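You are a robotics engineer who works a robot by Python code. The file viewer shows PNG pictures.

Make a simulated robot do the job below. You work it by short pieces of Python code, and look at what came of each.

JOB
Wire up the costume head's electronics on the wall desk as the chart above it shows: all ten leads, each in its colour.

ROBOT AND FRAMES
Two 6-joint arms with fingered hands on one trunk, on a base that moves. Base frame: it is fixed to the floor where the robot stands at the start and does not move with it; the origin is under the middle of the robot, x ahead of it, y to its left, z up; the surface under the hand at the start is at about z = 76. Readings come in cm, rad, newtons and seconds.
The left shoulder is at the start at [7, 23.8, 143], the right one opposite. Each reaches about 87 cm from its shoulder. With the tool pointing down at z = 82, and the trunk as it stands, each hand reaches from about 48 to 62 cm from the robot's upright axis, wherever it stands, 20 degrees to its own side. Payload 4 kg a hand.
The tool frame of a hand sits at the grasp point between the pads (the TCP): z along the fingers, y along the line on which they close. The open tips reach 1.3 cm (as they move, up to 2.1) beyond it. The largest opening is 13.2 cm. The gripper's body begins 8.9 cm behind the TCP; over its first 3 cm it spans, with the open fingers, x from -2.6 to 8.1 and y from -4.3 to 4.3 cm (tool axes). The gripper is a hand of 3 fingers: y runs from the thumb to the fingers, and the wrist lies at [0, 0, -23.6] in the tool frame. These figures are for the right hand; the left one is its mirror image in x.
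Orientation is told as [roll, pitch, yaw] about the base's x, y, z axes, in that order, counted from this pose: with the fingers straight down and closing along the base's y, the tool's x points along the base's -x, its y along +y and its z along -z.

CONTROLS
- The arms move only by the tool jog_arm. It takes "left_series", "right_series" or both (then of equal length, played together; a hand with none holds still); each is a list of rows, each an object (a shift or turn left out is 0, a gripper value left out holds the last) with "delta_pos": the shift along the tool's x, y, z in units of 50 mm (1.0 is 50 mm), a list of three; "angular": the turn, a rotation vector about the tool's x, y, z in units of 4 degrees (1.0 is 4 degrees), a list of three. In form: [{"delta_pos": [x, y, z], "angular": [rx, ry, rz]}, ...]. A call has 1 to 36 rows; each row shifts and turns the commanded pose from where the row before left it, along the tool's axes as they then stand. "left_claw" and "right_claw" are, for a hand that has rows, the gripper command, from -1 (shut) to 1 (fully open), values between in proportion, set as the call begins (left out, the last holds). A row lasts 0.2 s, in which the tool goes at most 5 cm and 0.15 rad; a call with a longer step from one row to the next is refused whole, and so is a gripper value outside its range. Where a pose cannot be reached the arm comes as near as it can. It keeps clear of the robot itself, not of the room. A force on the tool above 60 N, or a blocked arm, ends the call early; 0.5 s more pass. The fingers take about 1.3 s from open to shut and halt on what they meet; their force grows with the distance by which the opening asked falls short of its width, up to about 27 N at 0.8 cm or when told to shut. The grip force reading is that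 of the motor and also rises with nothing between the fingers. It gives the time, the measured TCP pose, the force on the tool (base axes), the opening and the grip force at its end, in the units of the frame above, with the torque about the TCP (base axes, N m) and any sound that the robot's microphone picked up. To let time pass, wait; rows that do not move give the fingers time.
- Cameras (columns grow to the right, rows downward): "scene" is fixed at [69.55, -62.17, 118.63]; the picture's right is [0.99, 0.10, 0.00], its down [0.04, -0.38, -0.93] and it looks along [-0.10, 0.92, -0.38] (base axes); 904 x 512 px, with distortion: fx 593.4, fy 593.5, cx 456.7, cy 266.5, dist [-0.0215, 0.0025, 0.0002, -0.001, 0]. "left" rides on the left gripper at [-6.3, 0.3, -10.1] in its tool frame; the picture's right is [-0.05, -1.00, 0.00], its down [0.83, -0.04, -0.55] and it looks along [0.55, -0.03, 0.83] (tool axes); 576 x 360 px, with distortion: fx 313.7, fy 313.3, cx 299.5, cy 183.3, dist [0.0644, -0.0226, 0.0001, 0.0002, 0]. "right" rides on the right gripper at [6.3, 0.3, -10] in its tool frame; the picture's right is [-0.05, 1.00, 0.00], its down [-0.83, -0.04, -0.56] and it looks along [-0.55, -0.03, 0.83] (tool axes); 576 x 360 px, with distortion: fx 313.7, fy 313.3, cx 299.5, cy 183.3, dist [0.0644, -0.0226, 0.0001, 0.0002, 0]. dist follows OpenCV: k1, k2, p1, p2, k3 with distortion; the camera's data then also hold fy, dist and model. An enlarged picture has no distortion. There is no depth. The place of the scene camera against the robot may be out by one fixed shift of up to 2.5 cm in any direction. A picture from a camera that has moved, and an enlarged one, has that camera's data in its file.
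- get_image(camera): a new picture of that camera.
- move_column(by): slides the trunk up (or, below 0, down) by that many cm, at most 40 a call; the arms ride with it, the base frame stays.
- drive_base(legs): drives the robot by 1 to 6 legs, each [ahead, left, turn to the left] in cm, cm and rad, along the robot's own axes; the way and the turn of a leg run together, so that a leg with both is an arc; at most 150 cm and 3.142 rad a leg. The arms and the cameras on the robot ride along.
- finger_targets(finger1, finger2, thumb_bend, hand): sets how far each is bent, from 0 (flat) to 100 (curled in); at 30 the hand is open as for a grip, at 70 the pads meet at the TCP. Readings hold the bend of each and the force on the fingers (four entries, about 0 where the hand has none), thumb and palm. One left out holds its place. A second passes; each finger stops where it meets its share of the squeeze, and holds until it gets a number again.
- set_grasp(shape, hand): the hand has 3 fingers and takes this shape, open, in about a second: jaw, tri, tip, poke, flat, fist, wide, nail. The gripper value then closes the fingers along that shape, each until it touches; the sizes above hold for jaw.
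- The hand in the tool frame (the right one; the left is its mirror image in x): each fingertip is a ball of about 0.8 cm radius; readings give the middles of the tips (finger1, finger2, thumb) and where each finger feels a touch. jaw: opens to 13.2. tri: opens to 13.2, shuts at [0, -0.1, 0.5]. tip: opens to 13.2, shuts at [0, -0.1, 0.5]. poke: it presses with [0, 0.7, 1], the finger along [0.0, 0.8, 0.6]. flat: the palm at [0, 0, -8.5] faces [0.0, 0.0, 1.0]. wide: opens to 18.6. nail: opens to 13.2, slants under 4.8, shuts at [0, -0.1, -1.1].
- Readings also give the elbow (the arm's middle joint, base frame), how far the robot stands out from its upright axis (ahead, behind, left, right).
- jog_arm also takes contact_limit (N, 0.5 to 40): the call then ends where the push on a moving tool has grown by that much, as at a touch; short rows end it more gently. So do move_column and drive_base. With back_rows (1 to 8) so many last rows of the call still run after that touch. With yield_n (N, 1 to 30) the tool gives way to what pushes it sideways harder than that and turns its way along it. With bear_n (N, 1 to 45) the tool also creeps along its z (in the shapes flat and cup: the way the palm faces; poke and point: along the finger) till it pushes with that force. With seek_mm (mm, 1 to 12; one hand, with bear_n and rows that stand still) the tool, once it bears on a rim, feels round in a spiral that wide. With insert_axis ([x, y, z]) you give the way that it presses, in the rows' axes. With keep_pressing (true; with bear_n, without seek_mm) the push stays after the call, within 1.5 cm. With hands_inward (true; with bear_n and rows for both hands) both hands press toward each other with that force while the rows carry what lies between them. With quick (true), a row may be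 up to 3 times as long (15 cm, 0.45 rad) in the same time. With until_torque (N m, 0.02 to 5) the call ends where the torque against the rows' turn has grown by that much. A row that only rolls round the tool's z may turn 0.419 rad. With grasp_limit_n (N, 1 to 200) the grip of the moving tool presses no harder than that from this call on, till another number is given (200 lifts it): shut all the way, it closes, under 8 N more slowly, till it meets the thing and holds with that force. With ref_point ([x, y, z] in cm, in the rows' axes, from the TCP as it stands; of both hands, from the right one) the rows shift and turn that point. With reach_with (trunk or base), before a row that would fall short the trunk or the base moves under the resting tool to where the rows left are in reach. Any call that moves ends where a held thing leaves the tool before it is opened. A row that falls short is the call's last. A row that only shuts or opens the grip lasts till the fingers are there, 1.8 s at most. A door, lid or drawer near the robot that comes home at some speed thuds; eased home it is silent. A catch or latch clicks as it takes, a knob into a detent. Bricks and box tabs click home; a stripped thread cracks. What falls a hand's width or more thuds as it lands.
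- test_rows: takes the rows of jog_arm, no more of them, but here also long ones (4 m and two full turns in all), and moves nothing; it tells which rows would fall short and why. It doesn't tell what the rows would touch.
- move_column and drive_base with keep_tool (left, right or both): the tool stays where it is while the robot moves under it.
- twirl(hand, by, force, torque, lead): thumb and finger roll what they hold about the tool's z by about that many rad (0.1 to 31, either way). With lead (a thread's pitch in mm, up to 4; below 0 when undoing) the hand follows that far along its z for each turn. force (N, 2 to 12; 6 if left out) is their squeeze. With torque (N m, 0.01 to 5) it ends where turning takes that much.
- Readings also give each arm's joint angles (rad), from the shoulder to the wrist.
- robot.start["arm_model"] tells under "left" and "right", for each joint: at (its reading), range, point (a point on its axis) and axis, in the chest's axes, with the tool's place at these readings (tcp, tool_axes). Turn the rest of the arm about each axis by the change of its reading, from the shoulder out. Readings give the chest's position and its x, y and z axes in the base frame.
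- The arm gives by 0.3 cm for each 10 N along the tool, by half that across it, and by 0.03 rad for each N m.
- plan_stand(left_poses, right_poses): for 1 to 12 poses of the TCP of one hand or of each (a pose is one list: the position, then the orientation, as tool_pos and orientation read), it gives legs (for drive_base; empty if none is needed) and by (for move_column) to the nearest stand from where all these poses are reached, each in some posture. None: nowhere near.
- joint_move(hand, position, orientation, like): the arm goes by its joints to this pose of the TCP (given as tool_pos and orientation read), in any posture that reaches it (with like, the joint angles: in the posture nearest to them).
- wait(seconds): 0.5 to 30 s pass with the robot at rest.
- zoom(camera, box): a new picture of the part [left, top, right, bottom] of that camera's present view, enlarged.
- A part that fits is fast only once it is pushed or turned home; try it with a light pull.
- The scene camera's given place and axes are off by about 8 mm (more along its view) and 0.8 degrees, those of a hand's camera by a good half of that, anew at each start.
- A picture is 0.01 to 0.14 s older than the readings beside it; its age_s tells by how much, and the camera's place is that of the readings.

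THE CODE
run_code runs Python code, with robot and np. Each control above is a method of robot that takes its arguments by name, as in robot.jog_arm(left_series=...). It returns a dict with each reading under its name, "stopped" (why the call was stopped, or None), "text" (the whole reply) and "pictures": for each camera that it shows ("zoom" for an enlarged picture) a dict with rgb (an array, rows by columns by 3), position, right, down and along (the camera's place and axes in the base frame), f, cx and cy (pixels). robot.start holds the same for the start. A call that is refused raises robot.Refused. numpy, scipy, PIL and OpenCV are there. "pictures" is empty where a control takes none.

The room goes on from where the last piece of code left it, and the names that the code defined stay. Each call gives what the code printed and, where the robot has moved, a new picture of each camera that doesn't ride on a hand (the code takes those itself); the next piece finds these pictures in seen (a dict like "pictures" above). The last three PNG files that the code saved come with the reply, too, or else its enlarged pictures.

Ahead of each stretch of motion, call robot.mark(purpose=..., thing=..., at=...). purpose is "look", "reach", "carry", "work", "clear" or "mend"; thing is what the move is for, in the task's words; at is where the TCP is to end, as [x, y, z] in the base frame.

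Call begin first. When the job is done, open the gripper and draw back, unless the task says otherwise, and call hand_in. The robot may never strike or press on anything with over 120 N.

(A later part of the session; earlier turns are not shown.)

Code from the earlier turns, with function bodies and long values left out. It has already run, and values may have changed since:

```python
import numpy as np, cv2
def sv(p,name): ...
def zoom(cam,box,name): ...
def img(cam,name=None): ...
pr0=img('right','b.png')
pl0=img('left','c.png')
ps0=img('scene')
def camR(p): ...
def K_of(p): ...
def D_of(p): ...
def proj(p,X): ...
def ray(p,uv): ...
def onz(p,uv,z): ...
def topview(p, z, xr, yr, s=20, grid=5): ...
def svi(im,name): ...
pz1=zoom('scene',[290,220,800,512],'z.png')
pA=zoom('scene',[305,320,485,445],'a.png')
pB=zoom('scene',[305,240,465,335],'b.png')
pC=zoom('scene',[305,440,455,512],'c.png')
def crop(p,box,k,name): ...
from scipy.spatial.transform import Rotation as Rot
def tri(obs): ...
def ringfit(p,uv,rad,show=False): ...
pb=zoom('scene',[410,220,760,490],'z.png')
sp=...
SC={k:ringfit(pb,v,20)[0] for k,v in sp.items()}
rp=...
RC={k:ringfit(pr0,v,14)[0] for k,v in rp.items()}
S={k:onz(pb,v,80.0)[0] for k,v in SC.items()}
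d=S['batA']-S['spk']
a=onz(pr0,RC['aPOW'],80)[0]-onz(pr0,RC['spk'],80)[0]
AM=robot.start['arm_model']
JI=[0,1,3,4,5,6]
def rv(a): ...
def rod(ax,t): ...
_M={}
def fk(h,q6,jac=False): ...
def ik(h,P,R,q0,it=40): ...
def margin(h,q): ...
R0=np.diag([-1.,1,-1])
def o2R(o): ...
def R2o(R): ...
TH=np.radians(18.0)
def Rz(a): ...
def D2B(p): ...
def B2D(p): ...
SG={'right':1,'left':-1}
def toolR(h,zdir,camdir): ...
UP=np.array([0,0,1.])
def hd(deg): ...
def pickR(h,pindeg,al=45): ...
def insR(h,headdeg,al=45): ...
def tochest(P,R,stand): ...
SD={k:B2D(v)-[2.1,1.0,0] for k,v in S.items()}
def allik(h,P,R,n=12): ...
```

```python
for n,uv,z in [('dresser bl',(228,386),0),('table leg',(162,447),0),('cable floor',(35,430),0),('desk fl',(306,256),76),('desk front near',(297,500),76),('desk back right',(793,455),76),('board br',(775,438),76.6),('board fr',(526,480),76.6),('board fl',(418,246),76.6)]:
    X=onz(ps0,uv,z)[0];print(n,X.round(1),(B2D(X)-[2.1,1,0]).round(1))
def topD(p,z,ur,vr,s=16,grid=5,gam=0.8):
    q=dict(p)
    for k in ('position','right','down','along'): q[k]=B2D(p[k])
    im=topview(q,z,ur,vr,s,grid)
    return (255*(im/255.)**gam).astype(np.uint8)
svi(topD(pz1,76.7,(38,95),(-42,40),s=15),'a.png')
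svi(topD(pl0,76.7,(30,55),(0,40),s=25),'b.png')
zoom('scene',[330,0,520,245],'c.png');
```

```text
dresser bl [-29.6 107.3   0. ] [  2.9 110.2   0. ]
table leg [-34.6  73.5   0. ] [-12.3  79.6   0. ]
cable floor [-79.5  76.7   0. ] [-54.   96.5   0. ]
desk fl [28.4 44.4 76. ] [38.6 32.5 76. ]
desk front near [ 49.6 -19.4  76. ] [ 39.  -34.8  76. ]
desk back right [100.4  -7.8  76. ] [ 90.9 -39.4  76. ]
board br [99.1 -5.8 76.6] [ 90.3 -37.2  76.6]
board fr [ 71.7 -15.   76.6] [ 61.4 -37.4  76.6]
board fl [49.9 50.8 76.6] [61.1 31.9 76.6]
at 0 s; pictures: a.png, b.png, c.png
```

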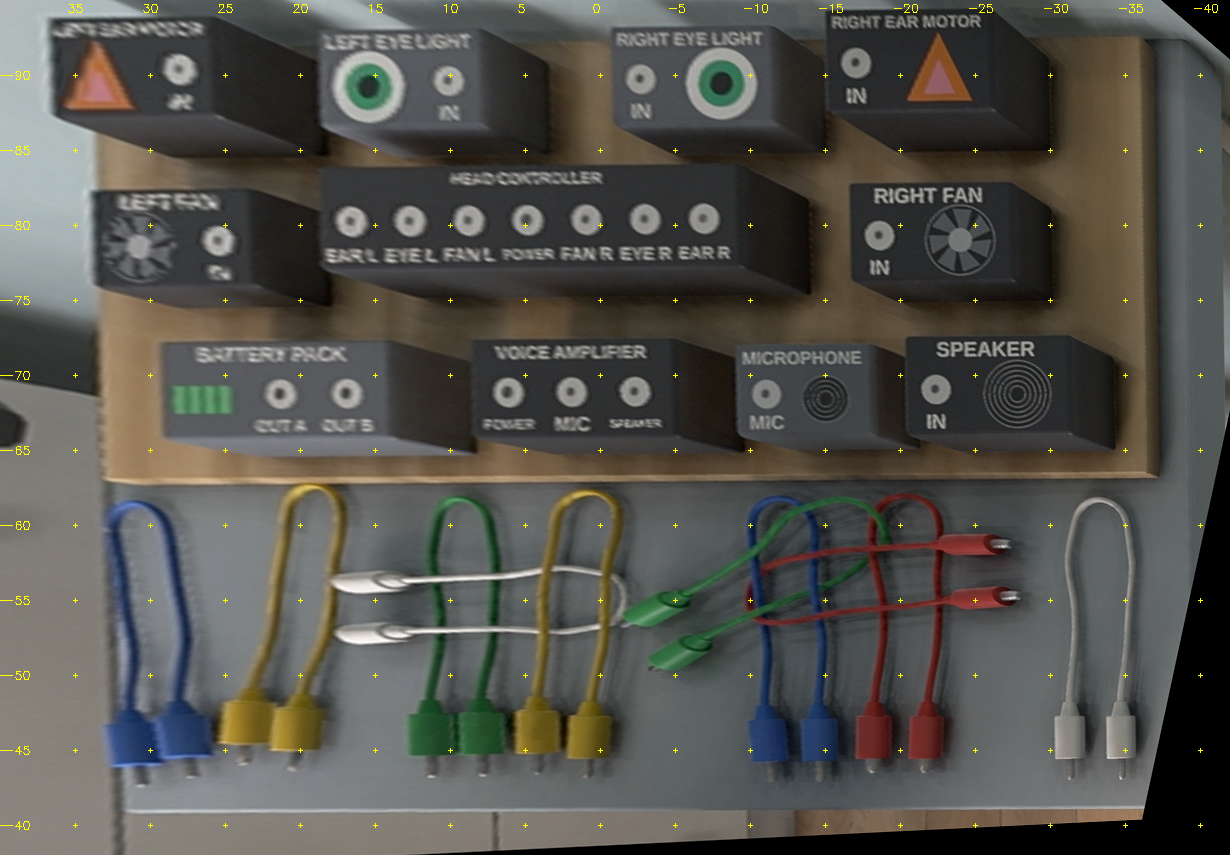

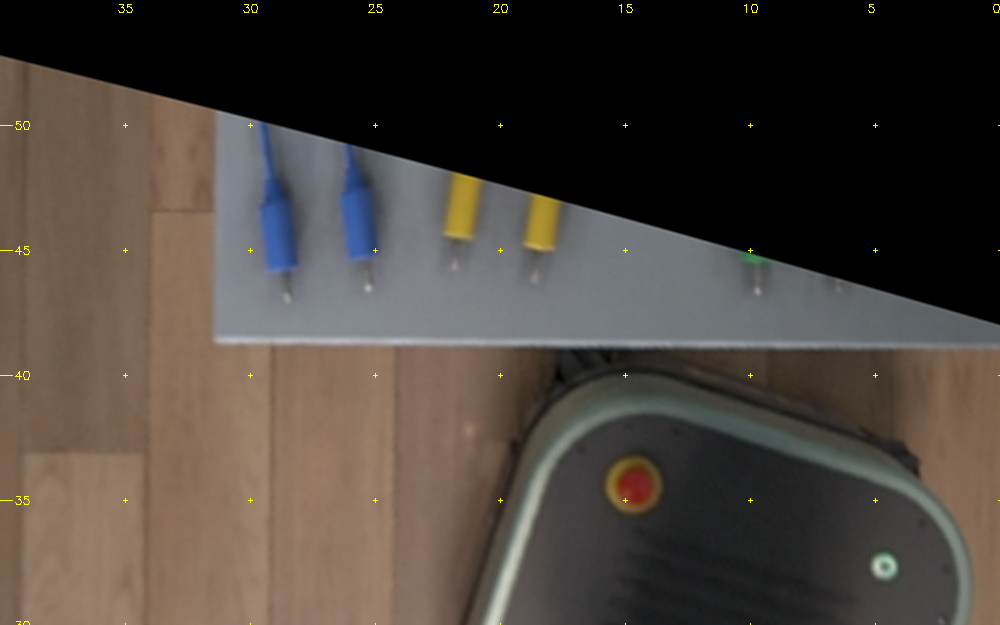

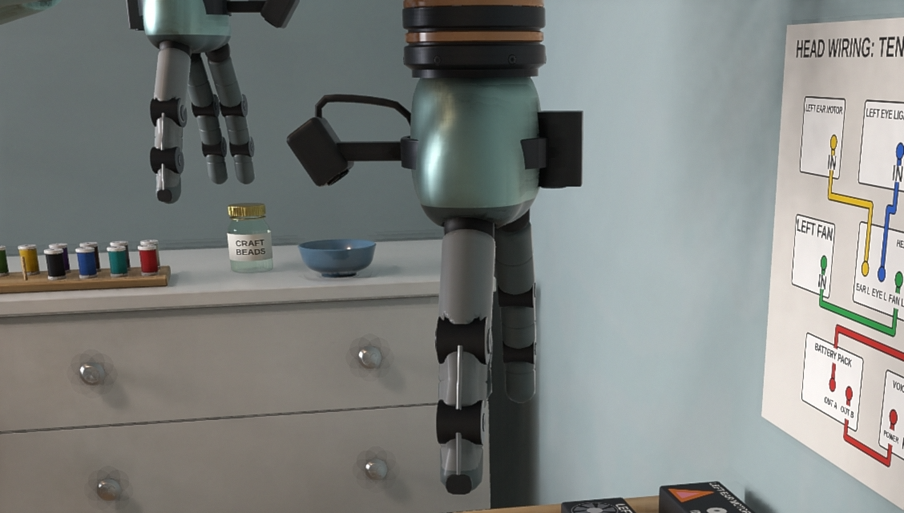

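```python
from scipy.interpolate import PchipInterpolator
from scipy.spatial.transform import Slerp
H='right'
ST={'r':robot.start}
LOG=[]
def upd(r):
    ST['r']=r;LOG.append({k:v for k,v in r.items() if k not in('pictures','arm_model')});return r
def pose(h=None):
    h=h or H;r=ST['r'];return np.array(r[h+'_tool_pos'],float),o2R(r[h+'_orientation'])
def show(r=None,h=None):
    h=h or H;r=r or ST['r']
    print('t',r['time'],'stop',r['stopped'],'| D',B2D(r[h+'_tool_pos']).round(2),'o',r[h+'_orientation'],'F',B2D(r[h+'_force']).round(1),'w',r[h+'_grip_width'],'gf',r[h+'_gripper_force'],'ff',r[h+'_finger forces'],'q',np.round(np.array(r[h+'_joint angles'])[JI],2))
    for l in r['text'].split('\n'):
        if any(s in l.lower() for s in('sound','click','thud','short','left the','seek','sank','slid')): print('   >>',l)
def densify(wps,v=3.5,w=0.125,start=None,ease=True):
    P0,Q0=start or pose()
    Ps=[P0]+[np.array(p,float) for p,_ in wps];Rs=[Q0]+[r for _,r in wps]
    c=[max(np.linalg.norm(Ps[i+1]-Ps[i])/v,Rot.from_matrix(Rs[i].T@Rs[i+1]).magnitude()/w,1e-3) for i in range(len(wps))]
    s=np.r_[0,np.cumsum(c)];f=PchipInterpolator(s,np.array(Ps));sl=Slerp(s,Rot.from_matrix(np.array(Rs)))
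    n=max(1,int(np.ceil(s[-1]+(1.2 if ease and s[-1]>2 else 0))))
    wt=np.ones(n)
    if ease and n>3: wt[0]=0.55;wt[-1]=0.4;wt[-2]=0.85
    ts=np.minimum(np.cumsum(wt)/wt.sum()*s[-1],s[-1])
    return [(f(t),sl(t).as_matrix()) for t in ts]
def torows(pts,start=None):
    P,R=start or pose();rows=[]
    for p,r in pts:
        rows.append({'delta_pos':(R.T@(p-P)/5).tolist(),'angular':(np.degrees(Rot.from_matrix(R.T@r).as_rotvec())/4).tolist()});P,R=p,r
    return rows
def chestT(r=None):
    r=r or ST['r'];return np.array(r['chest position'],float),np.array(r['chest axes'],float).T
def simpath(pts,q=None,chest=None,verbose=True):
    c,Rc=chest or chestT();q=np.array(ST['r'][H+'_joint angles'])[JI] if q is None else q
    mm=np.full(6,9.);em=0;dq=0;s5=9
    for p,r in pts:
        q2,e=ik(H,Rc.T@(p-c),Rc.T@r,q);dq=max(dq,np.abs(q2-q).max());q=q2;em=max(em,e);mm=np.minimum(mm,margin(H,q));s5=min(s5,abs(q[4]))
    if verbose: print('sim n',len(pts),'err %.2f'%em,'marg',mm.round(2),'maxdq %.2f'%dq,'min|q5| %.2f'%s5,'qend',q.round(2))
    return q,em,mm,dq
def claw(wd): return float(np.clip(wd/6.6-1,-1,1))
def go(wps,wd=None,v=3.5,w=0.125,check=True,**kw):
    pts=densify(wps,v,w)
    if check:
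        q,e,mm,dq=simpath(pts,verbose=False)
        if e>0.3 or dq>0.7: simpath(pts);raise RuntimeError('path not ok')
    rows=torows(pts)
    while rows:
        a={H+'_series':rows[:36]};rows=rows[36:]
        if wd is not None:a[H+'_claw']=claw(wd)
        r=upd(robot.jog_arm(**a,**kw))
        if r['stopped']:break
    show();return r
def standT(u,v,z=143.05): return D2B([u+0.55,v+0.3,z]),Rz(TH)
for k in SD: SD[k]=SD[k]+np.array([1.5,0,0])
for stand in [(26,41,143),(28,41,143),(28,42,141),(30,42,143)]:
    print(stand)
    for n,P,R in [('B1',(46,25.7,77),pickR(H,180)),('B1h',(46,25.7,88),pickR(H,180)),('Y1',(46,18,77),pickR(H,180)),('EYEL',(77,4.3,82),insR(H,0)),('2nd',(55.7,19.6,77),pickR(H,145)),('leye',(85.7,2,82),insR(H,25)),('lear',(86.5,18.5,82),insR(H,0))]:
        c,Rc=standT(*stand);q,e=ik(H,Rc.T@(D2B(P)-c),Rc.T@R,[0.2,0,1,0,-1.2,-1.6]);print('  ',n,q.round(2),round(e,2))
robot.mark(purpose='reach',thing='blue lead, first plug',at=D2B([46,25.7,77]).tolist())
r=upd(robot.set_grasp(shape='tip',hand='right'));print(r['text'])
img('right','a.png');
```

```text
(26, 41, 143)
   B1 [ 0.01 -0.16  1.05 -0.12 -1.85 -1.48] 0.0
   B1h [-0.13 -0.24  1.59 -0.25 -2.01 -1.57] 7.17
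   Y1 [-0.   -0.01  1.09 -0.01 -1.87 -1.56] 0.0
   EYEL [-0.14  0.32  1.34  0.46 -0.43 -1.74] 0.0
   2nd [ 0.27  0.13  0.72  0.49 -1.71 -1.15] 0.0
   leye [ 0.35  0.39  0.65  1.34 -0.68 -2.98] 0.0
   lear [ 0.15 -0.02  1.09 -0.04 -0.45 -1.55] 0.0
(28, 41, 143)
   B1 [-0.05 -0.17  1.12 -0.13 -1.86 -1.49] 0.0
   B1h [-0.2  -0.26  1.64 -0.27 -2.01 -1.59] 6.87
   Y1 [-0.07 -0.01  1.16 -0.01 -1.88 -1.57] 0.0
   EYEL [-0.21  0.33  1.4   0.45 -0.42 -1.71] 0.0
   2nd [ 0.18  0.13  0.85  0.51 -1.74 -1.13] 0.0
   leye [ 0.25  0.41  0.79  1.33 -0.68 -2.91] 0.0
   lear [ 0.08 -0.02  1.18 -0.04 -0.47 -1.55] 0.0
(28, 42, 141)
   B1 [-0.1  -0.16  1.24 -0.13 -1.94 -1.51] 0.0
   B1h [-0.2  -0.25  1.73 -0.28 -2.01 -1.62] 9.33
   Y1 [-0.11  0.01  1.27  0.01 -1.95 -1.57] 0.0
   EYEL [-0.23  0.38  1.47  0.45 -0.46 -1.65] 0.0
   2nd [ 0.13  0.16  0.98  0.54 -1.82 -1.1 ] 0.0
   leye [ 0.21  0.45  0.9   1.29 -0.71 -2.81] 0.0
   lear [ 0.05 -0.    1.28 -0.   -0.54 -1.57] 0.0
(30, 42, 143)
   B1 [-0.12 -0.16  1.19 -0.13 -1.86 -1.51] 0.0
   B1h [-0.26 -0.24  1.7  -0.26 -2.01 -1.61] 6.74
   Y1 [-0.13  0.01  1.22  0.01 -1.88 -1.57] 0.0
   EYEL [-0.27  0.37  1.43  0.48 -0.4  -1.7 ] 0.0
   2nd [ 0.11  0.16  0.93  0.53 -1.76 -1.13] 0.0
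   leye [ 0.17  0.44  0.87  1.36 -0.68 -2.9 ] 0.0
   lear [ 0.01 -0.    1.25 -0.   -0.48 -1.57] 0.0
time: 0.9
left_tool_pos: [35.6, 34.69, 108.6]
left_orientation: [-0.002, 0.003, -0.001]
left_force: [0.3, -0.3, 0.4]
left_torque: [0.03, 0.0, -0.03]
left_grip_width: 13.2
left_gripper_force: 0.0
left_shape: jaw
left_bend: [30.0, 30.0, 30.0]
left_finger forces: [0.1, 0.1, 0.0, 0.0, 0.0, 0.1]
left_fingertips: [[-1.18, 7.45, 0.52], [1.18, 7.36, 0.47], [0.0, -7.53, 0.39]]
left_joint angles: [-0.065, 0.895, 0.0, 2.279, 0.986, -1.936, 2.147]
left_elbow: [8.7, 48.62, 122.83]
right_tool_pos: [61.87, -5.59, 101.05]
right_orientation: [-0.001, 0.001, 0.0]
right_force: [-0.1, 0.2, 0.1]
right_torque: [-0.03, 0.01, 0.02]
right_grip_width: 13.22
right_gripper_force: 0.0
right_shape: tip
right_bend: [30.0, 30.0, 30.0]
right_finger forces: [0.1, 0.1, 0.0, 0.1, 0.0, 0.0]
right_fingertips: [[1.18, 7.35, 0.46], [-1.25, 7.42, 0.51], [0.02, -7.49, 0.39]]
right_joint angles: [0.801, -0.337, 0.0, 0.867, -0.234, -1.693, -1.353]
right_elbow: [30.8, -12.9, 124.2]
trunk travel left (down, up): [-87.5, 6.5]
robot x, y, heading: [-0.16, -0.27, 0.001]
stands out: [66.3, 23.5, 57.0, 30.6]
chest position: [0.44, 0.16, 143.05]
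chest axes: [[1.0, 0.0, -0.0025], [0.0, 1.0, -0.0013], [0.0025, 0.0013, 1.0]]
at 1 s; pictures: scene, a.png
```

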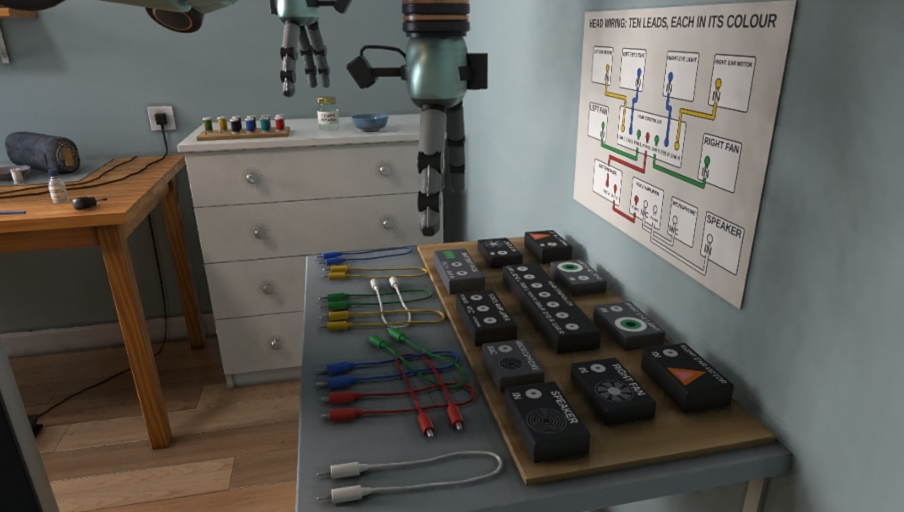

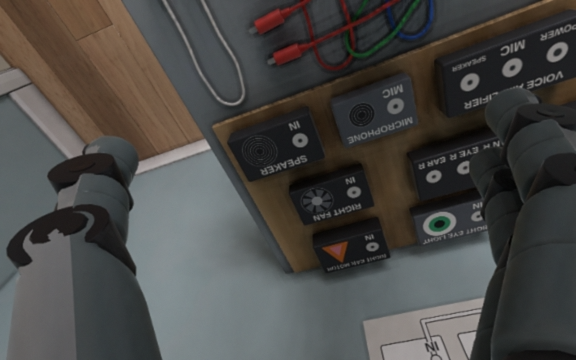

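```python
PICS=[]
def snap(cam='right',box=None,name=None):
    p=zoom(cam,box,name or '/tmp/z.png') if box is not None else img(cam,name)
    p=dict(p);p['cam']=cam;p['tp'],p['tR']=pose('right' if cam!='left' else 'left');p['tips']=np.array(ST['r']['right_fingertips']);p['id']=len(PICS);PICS.append(p);return p
for p,c in((pr0,'right'),(pl0,'left'),(pb,'scene'),(pA,'scene'),(pB,'scene'),(pC,'scene')):
    p['cam']=c;h='left' if c=='left' else 'right';p['tp']=np.array(robot.start[h+'_tool_pos']);p['tR']=o2R(robot.start[h+'_orientation']);p['id']=len(PICS);PICS.append(p)
Rm=Rz(-TH)@pickR(H,180,80)
r=go([(np.array([50,-9,93.]),Rm)],wd=2.2)
print(r['right_fingertips'],r['right_bend'])
p1=snap('right',name='a.png')
c=proj(ps0,pose()[0])[0];print(c)
p2=snap('scene',[int(c[0]-110),int(c[1]-100),int(c[0]+90),int(c[1]+25)],'b.png')
```

```text
t 2.4 stop stopped in row 2 (right hand): the arm was blocked (arm near the robot's body); the commanded pose is now the measured one | D [ 56.24 -24.44 100.88] o [-0.004, 0.013, -0.001] F [0.4 0.3 0.7] w 5.0 gf 0.1 ff [0.0, 0.0, 0.0, 0.0, 0.0, 0.0] q [ 0.77 -0.34  0.9  -0.24 -1.71 -1.36]
   >> right hand out of reach, approached as far as the arm can: row 1 (row 1: the arm would meet the robot's body; short by 0.8 cm and 0.017 rad)
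[[1.23, 2.7, 0.51], [-1.23, 2.7, 0.5], [-0.04, -4.03, 0.4]] [59.0, 59.0, 51.0]
[429.84249171 216.34958074]
at 3 s; pictures: scene, a.png, b.png
```

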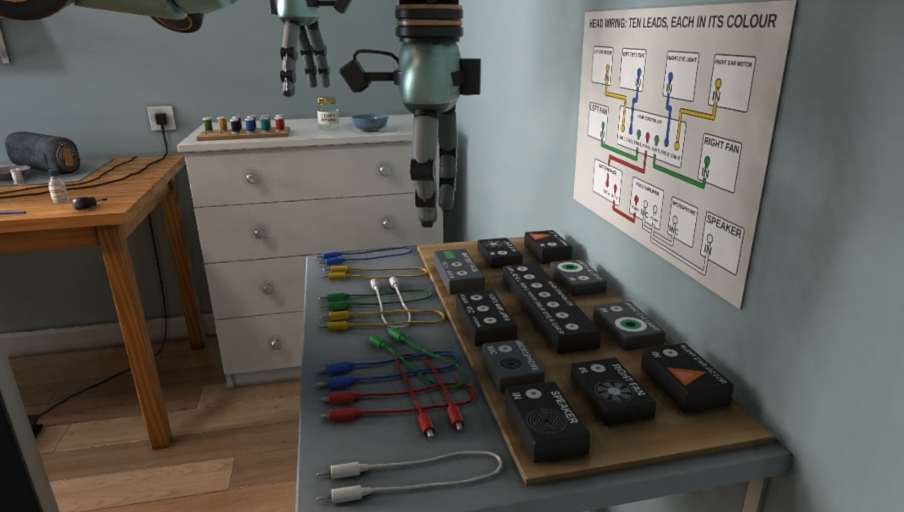

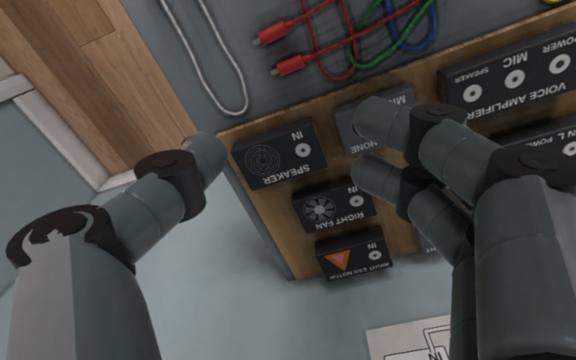

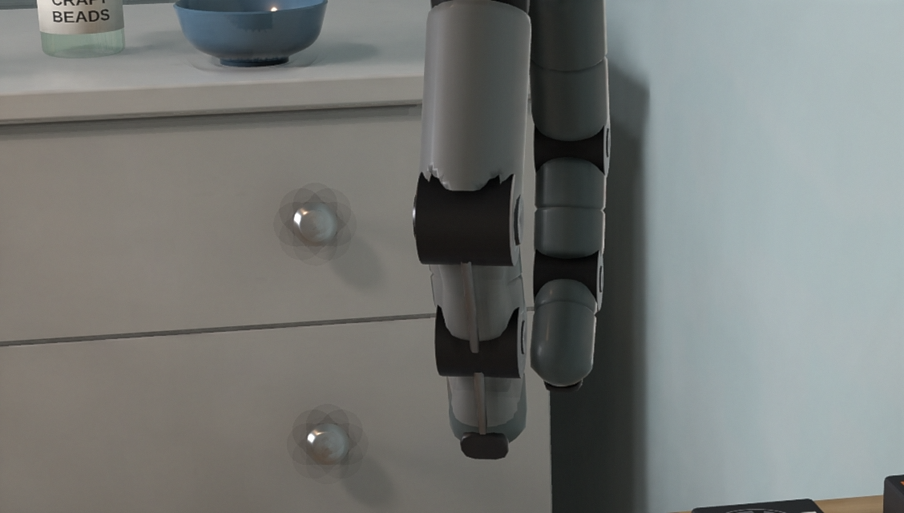

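```python
print(ST['r']['text'][:600])
def test(wps,v=3.5,w=0.125):
    pts=densify(wps,v,w);simpath(pts);r=robot.test_rows(right_series=torows(pts)[:36]);print(r['text'][:500]);return r
Rm=Rz(-TH)@pickR(H,180,80)
Rh=Rz(-TH)@pickR(H,180,68)
test([(np.array([59,-12,99.]),R0),(np.array([48,-17,94.]),Rm)])
test([(np.array([59,-12,99.]),R0),(np.array([42,-19,91.]),Rm),(np.array([21,-19,87.]),Rh)])
zoom('right',[0,60,576,360],'a.png');
```

```text
time: 2.4
left_tool_pos: [35.6, 34.69, 108.6]
left_orientation: [-0.002, 0.003, -0.001]
left_force: [-0.1, 0.7, 0.0]
left_torque: [0.01, -0.03, 0.02]
left_grip_width: 13.2
left_gripper_force: 0.1
left_shape: jaw
left_bend: [30.0, 30.0, 30.0]
left_finger forces: [0.1, 0.0, 0.1, 0.1, 0.1, 0.1]
left_fingertips: [[-1.18, 7.45, 0.52], [1.18, 7.36, 0.47], [0.0, -7.53, 0.39]]
left_joint angles: [-0.065, 0.895, 0.0, 2.279, 0.986, -1.936, 2.147]
left_elbow: [8.7, 48.62, 122.83]
right_tool_pos: [61.04, -5.86, 100.88]
right_orientation: [-0.004, 0.013, -0.001]
right_force: [0.3, 0.4, 0.7]
right_torque: [
sim n 7 err 0.00 marg [1.5  0.09 0.91 2.63 0.08 1.46] maxdq 0.13 min|q5| 1.72 qend [ 0.35 -0.17  1.41 -0.16 -1.93 -1.54]
every row is in reach
right fingertips at the last pose, as now bent (base frame): [[46.8, -14.9, 93.6], [49.2, -14.9, 93.2], [48.0, -19.3, 93.4]]
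sim n 15 err 0.00 marg [0.78 0.09 0.59 2.63 0.07 1.36] maxdq 0.13 min|q5| 1.72 qend [-0.37 -0.2   1.92 -0.21 -1.93 -1.64]
right hand would fall short: row 15 (row 15: the arm would meet the robot's body; short by 1.2 cm and 0.017 rad; the last pose is in reach with the trunk moved by 5.0 cm; with reach_with the robot looks for a place from which the rows are in reach)
right fingertips at the last pose, as now bent (base frame): [[19.8, -16.9, 86.8], [22.0, -16.9, 85.9], [21.0, -21.3, 86.4]]
at 3 s; pictures: scene, a.png
```

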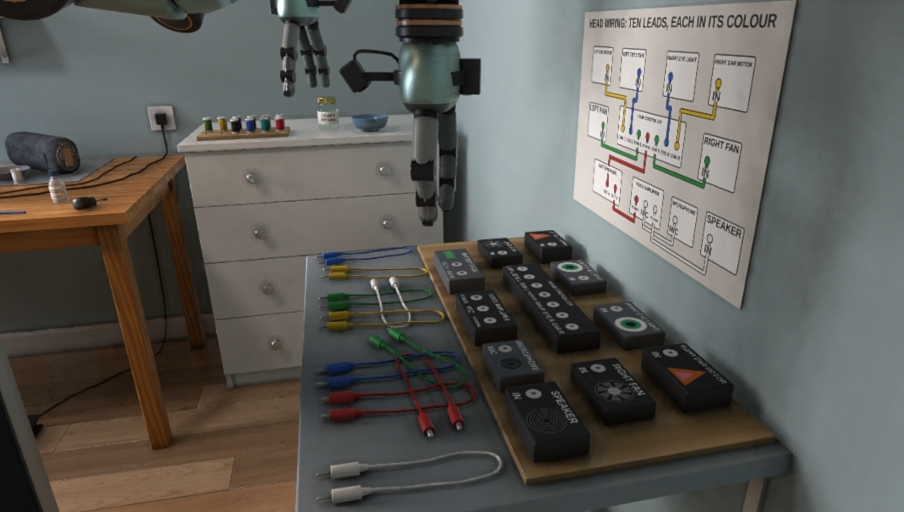

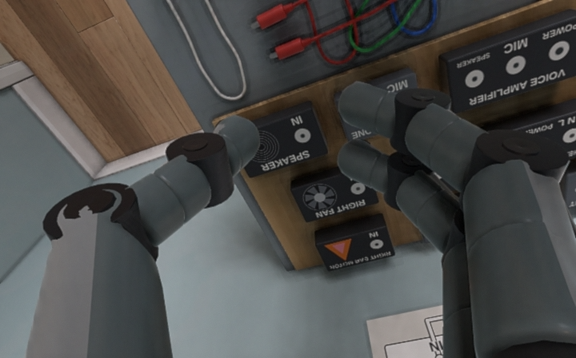

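```python
r=go([(np.array([59,-12,99.]),R0),(np.array([48,-17,94.]),Rm)],wd=1.9)
print(r['right_fingertips'],r['right_bend'])
p3=snap('right',name='a.png')
c=proj(ps0,pose()[0])[0];print(c)
p4=snap('scene',[int(c[0]-140),int(c[1]-170),int(c[0]+140),int(c[1]+30)],'b.png')
p5=snap('right',[120,60,480,285],'c.png')
```

```text
t 4.7 stop None | D [ 40.43 -30.8   93.87] o [0.001, 0.172, -0.001] F [-0.6  0.2  0.5] w 1.82 gf 0.0 ff [0.0, 0.1, 0.0, 0.0, 0.0, 0.0] q [ 0.34 -0.17  1.42 -0.16 -1.93 -1.54]
[[1.16, 1.81, 0.52], [-1.15, 1.83, 0.51], [-0.02, -1.85, 0.32]] [64.0, 64.0, 65.0]
[269.39614631 323.01796124]
at 5 s; pictures: scene, a.png, b.png, c.png
```

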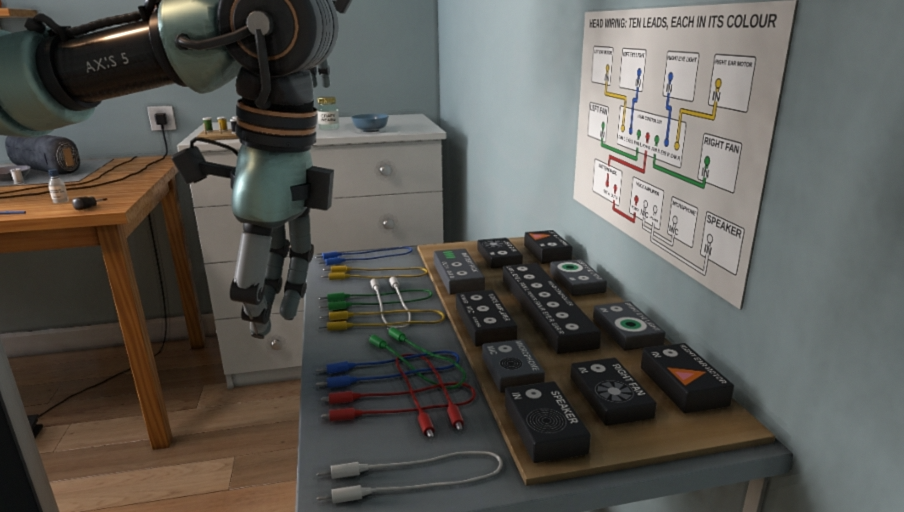

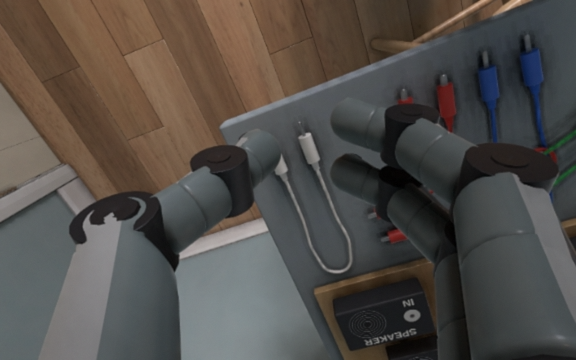

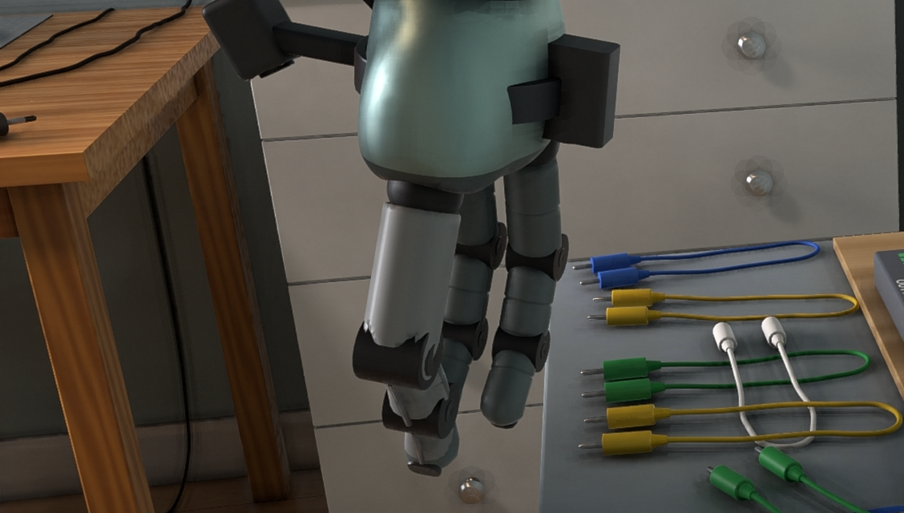

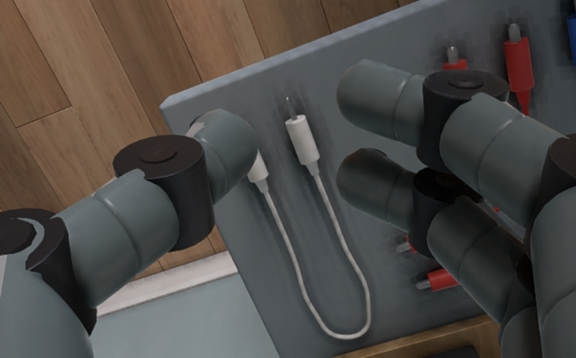

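```python
p6=snap('right',[340,0,576,110],'a.png')
p7=snap('scene',[200,330,400,512],'b.png')
p8=snap('left',[200,0,576,235],'c.png')
for uv in [(375,45),(420,45),(490,5)]:
    print(B2D(onz(p3,uv,0)[0]).round(1),B2D(onz(p3,uv,45)[0]).round(1))
```

```text
[44.7 -9.   0. ] [ 41.1 -17.7  45. ]
[49.7  3.4  0. ] [ 43.9 -10.6  45. ]
[46.8 23.6  0. ] [42.3  1.  45. ]
at 5 s; pictures: a.png, b.png, c.png
```

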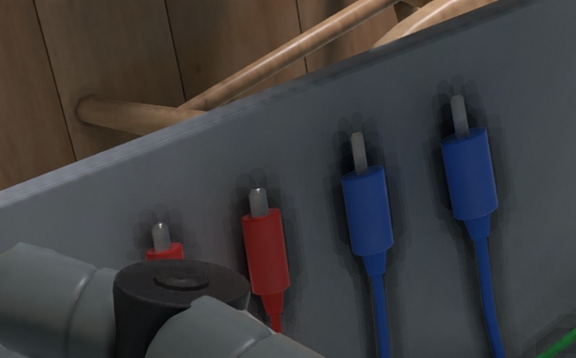

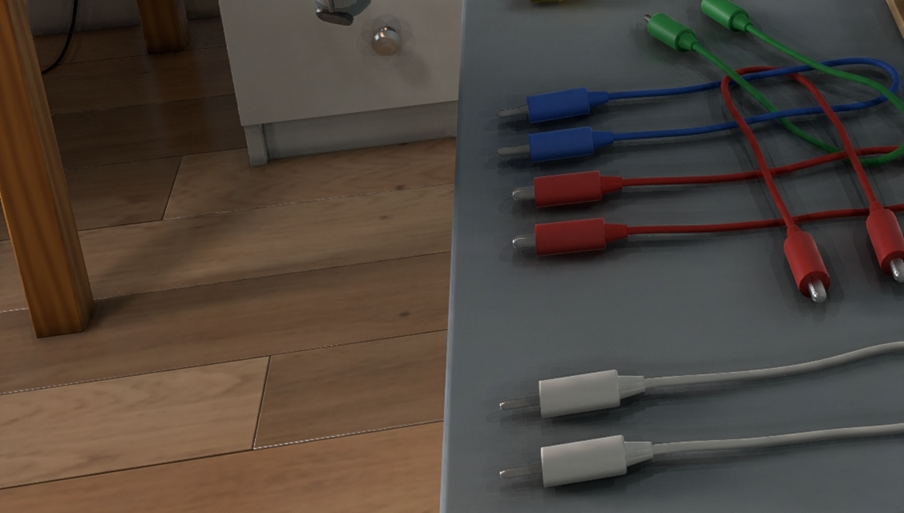

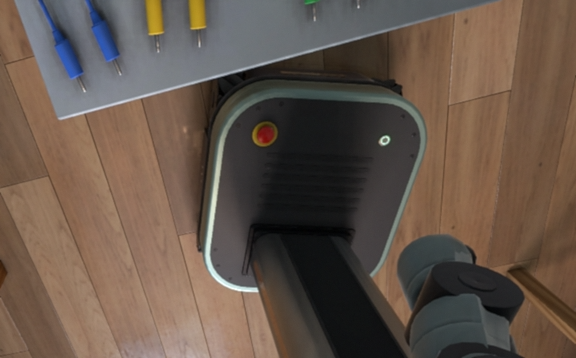

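```python
for z in (0,10,20,30,40):
    print(z,[onz(p8,uv,z)[0][:2].round(1).tolist() for uv in [(300,70),(222,78),(395,80),(198,248),(300,82),(240,291),(204,200),(425,140),(300,228)]])
svi(topD(p3,0,(0,70),(-50,50),s=10),'a.png')
svi(topD(p8,0,(-50,60),(-60,60),s=8,grid=10),'b.png')
print(ST['r']['stands out'])
```

```text
0 [[21.3, 1.2], [18.6, 18.7], [20.3, -21.1], [-26.6, 19.8], [18.7, 0.6], [-40.8, 5.8], [-11.9, 19.7], [6.9, -33.0], [-18.9, -7.5]]
10 [[23.0, 4.0], [20.6, 20.1], [22.1, -16.4], [-20.9, 21.1], [20.6, 3.5], [-33.8, 8.3], [-7.4, 20.9], [9.8, -27.3], [-13.8, -3.9]]
20 [[24.7, 6.9], [22.5, 21.5], [23.9, -11.7], [-15.1, 22.3], [22.6, 6.4], [-26.8, 10.7], [-2.9, 22.2], [12.8, -21.6], [-8.6, -0.4]]
30 [[26.5, 9.7], [24.5, 22.8], [25.7, -7.0], [-9.3, 23.6], [24.6, 9.3], [-19.9, 13.2], [1.7, 23.5], [15.7, -15.9], [-3.5, 3.2]]
40 [[28.2, 12.5], [26.5, 24.2], [27.5, -2.2], [-3.5, 24.9], [26.5, 12.2], [-12.9, 15.6], [6.2, 24.8], [18.7, -10.1], [1.6, 6.8]]
[56.4, 23.5, 56.9, 30.0]
at 5 s; pictures: a.png, b.png
```

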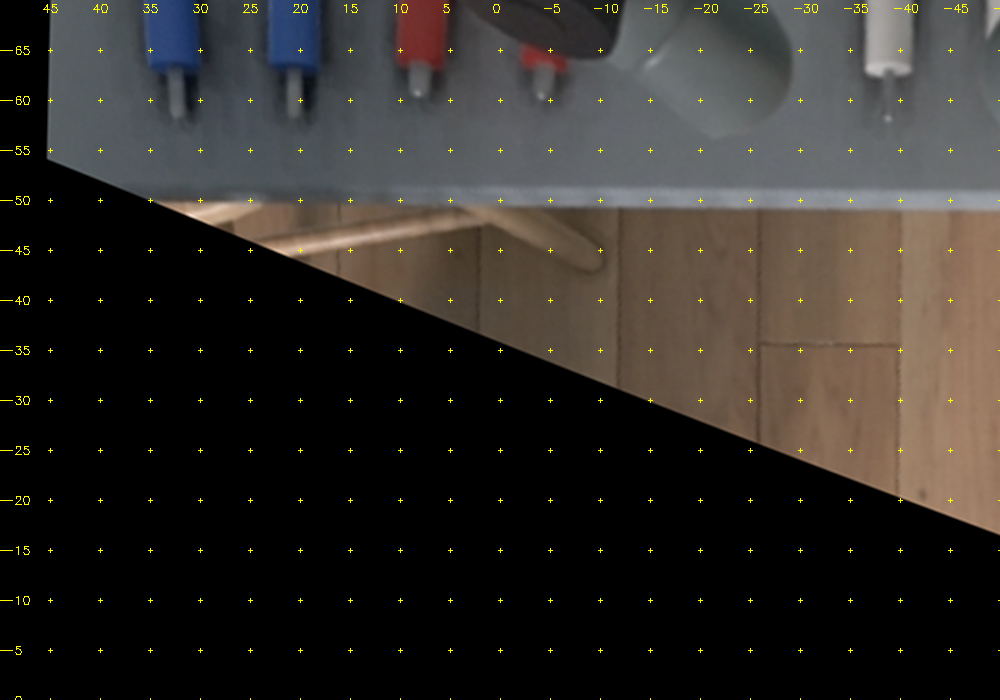

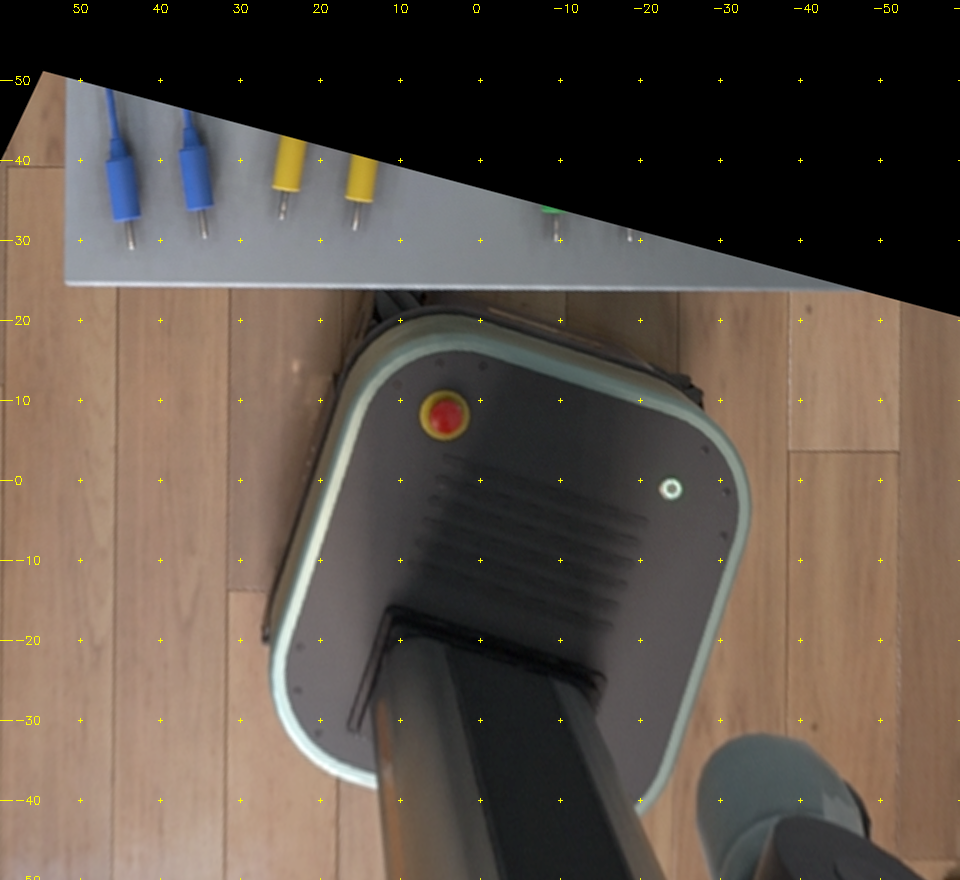

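```python
def overlay(p,pts,rads=None,k=2,name='a.png',cols=None,lines=None,gam=0.7,box=None):
    im=np.asarray(p['rgb']).astype(np.uint8);o=np.zeros(2)
    if box is not None: im=im[box[1]:box[3],box[0]:box[2]];o=np.array(box[:2],float)
    im=cv2.resize(im,None,fx=k,fy=k,interpolation=cv2.INTER_CUBIC);im=(255*(im/255.)**gam).astype(np.uint8).copy()
    f=lambda uv: tuple(np.round(((uv-o+0.5)*k-0.5)*16).astype(int).tolist())
    for i,X in enumerate(pts):
        X=np.array(X,float);col=(255,255,0) if cols is None else cols[i]
        uv=proj(p,X)[0];cv2.circle(im,f(uv),24,col,-1,cv2.LINE_AA,4)
        if rads is not None and rads[i]:
            d=X-p['position'];L=np.linalg.norm(d);d/=L;a=np.cross(d,[0.3,0.2,0.9]);a/=np.linalg.norm(a);b=np.cross(d,a);rr=rads[i]/np.sqrt(1-(rads[i]/L)**2)
            c=proj(p,[X+rr*(a*np.cos(t)+b*np.sin(t)) for t in np.linspace(0,2*np.pi,40)])
            cv2.polylines(im,[np.array([f(x) for x in c],np.int32)],True,col,1,cv2.LINE_AA,4)
    for ln in (lines or []):
        c=proj(p,ln);cv2.polylines(im,[np.array([f(x) for x in c],np.int32)],False,(0,255,255),1,cv2.LINE_AA,4)
    if name: svi(im,name)
    return im
tw=lambda p,X:(p['tp']+np.atleast_2d(X)@p['tR'].T)
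overlay(p5,tw(p5,p5['tips']),[.8]*3,name='a.png')
pr0['tips']=np.array(robot.start['right_fingertips'])
overlay(pr0,tw(pr0,pr0['tips']),[.8]*3,name='b.png')
overlay(p4,tw(p4,p4['tips']),[.8]*3,name='c.png',k=3,box=[330,230,630,513])
for uv in [(533,179),(280,343),(193,175)]: print(B2D(onz(pl0,uv,0)[0]).round(1))
print(p5['tR'].T@(p5['position']-p5['tp']),camR(p5)@p5['tR']); print(pr0['tR'].T@(pr0['position']-pr0['tp']),camR(pr0)@pr0['tR'])
```

```text
[-50.3 -58.7   0. ]
[-147.9   87.1    0. ]
[-9.5 85.3  0. ]
[  6.28701109   0.2956023  -10.07229422] [[-0.05184054  0.99865057  0.00143238]
 [-0.83053229 -0.04233121 -0.55548674]
 [-0.55463438 -0.02992741  0.83151293]]
[  6.45016678   0.37       -10.16355492] [[-5.19004740e-02  9.98600000e-01  4.48099759e-04]
 [-8.30344785e-01 -4.29000000e-02 -5.55630622e-01]
 [-5.54831723e-01 -2.92000000e-02  8.31445584e-01]]
at 5 s; pictures: a.png, b.png, c.png
```

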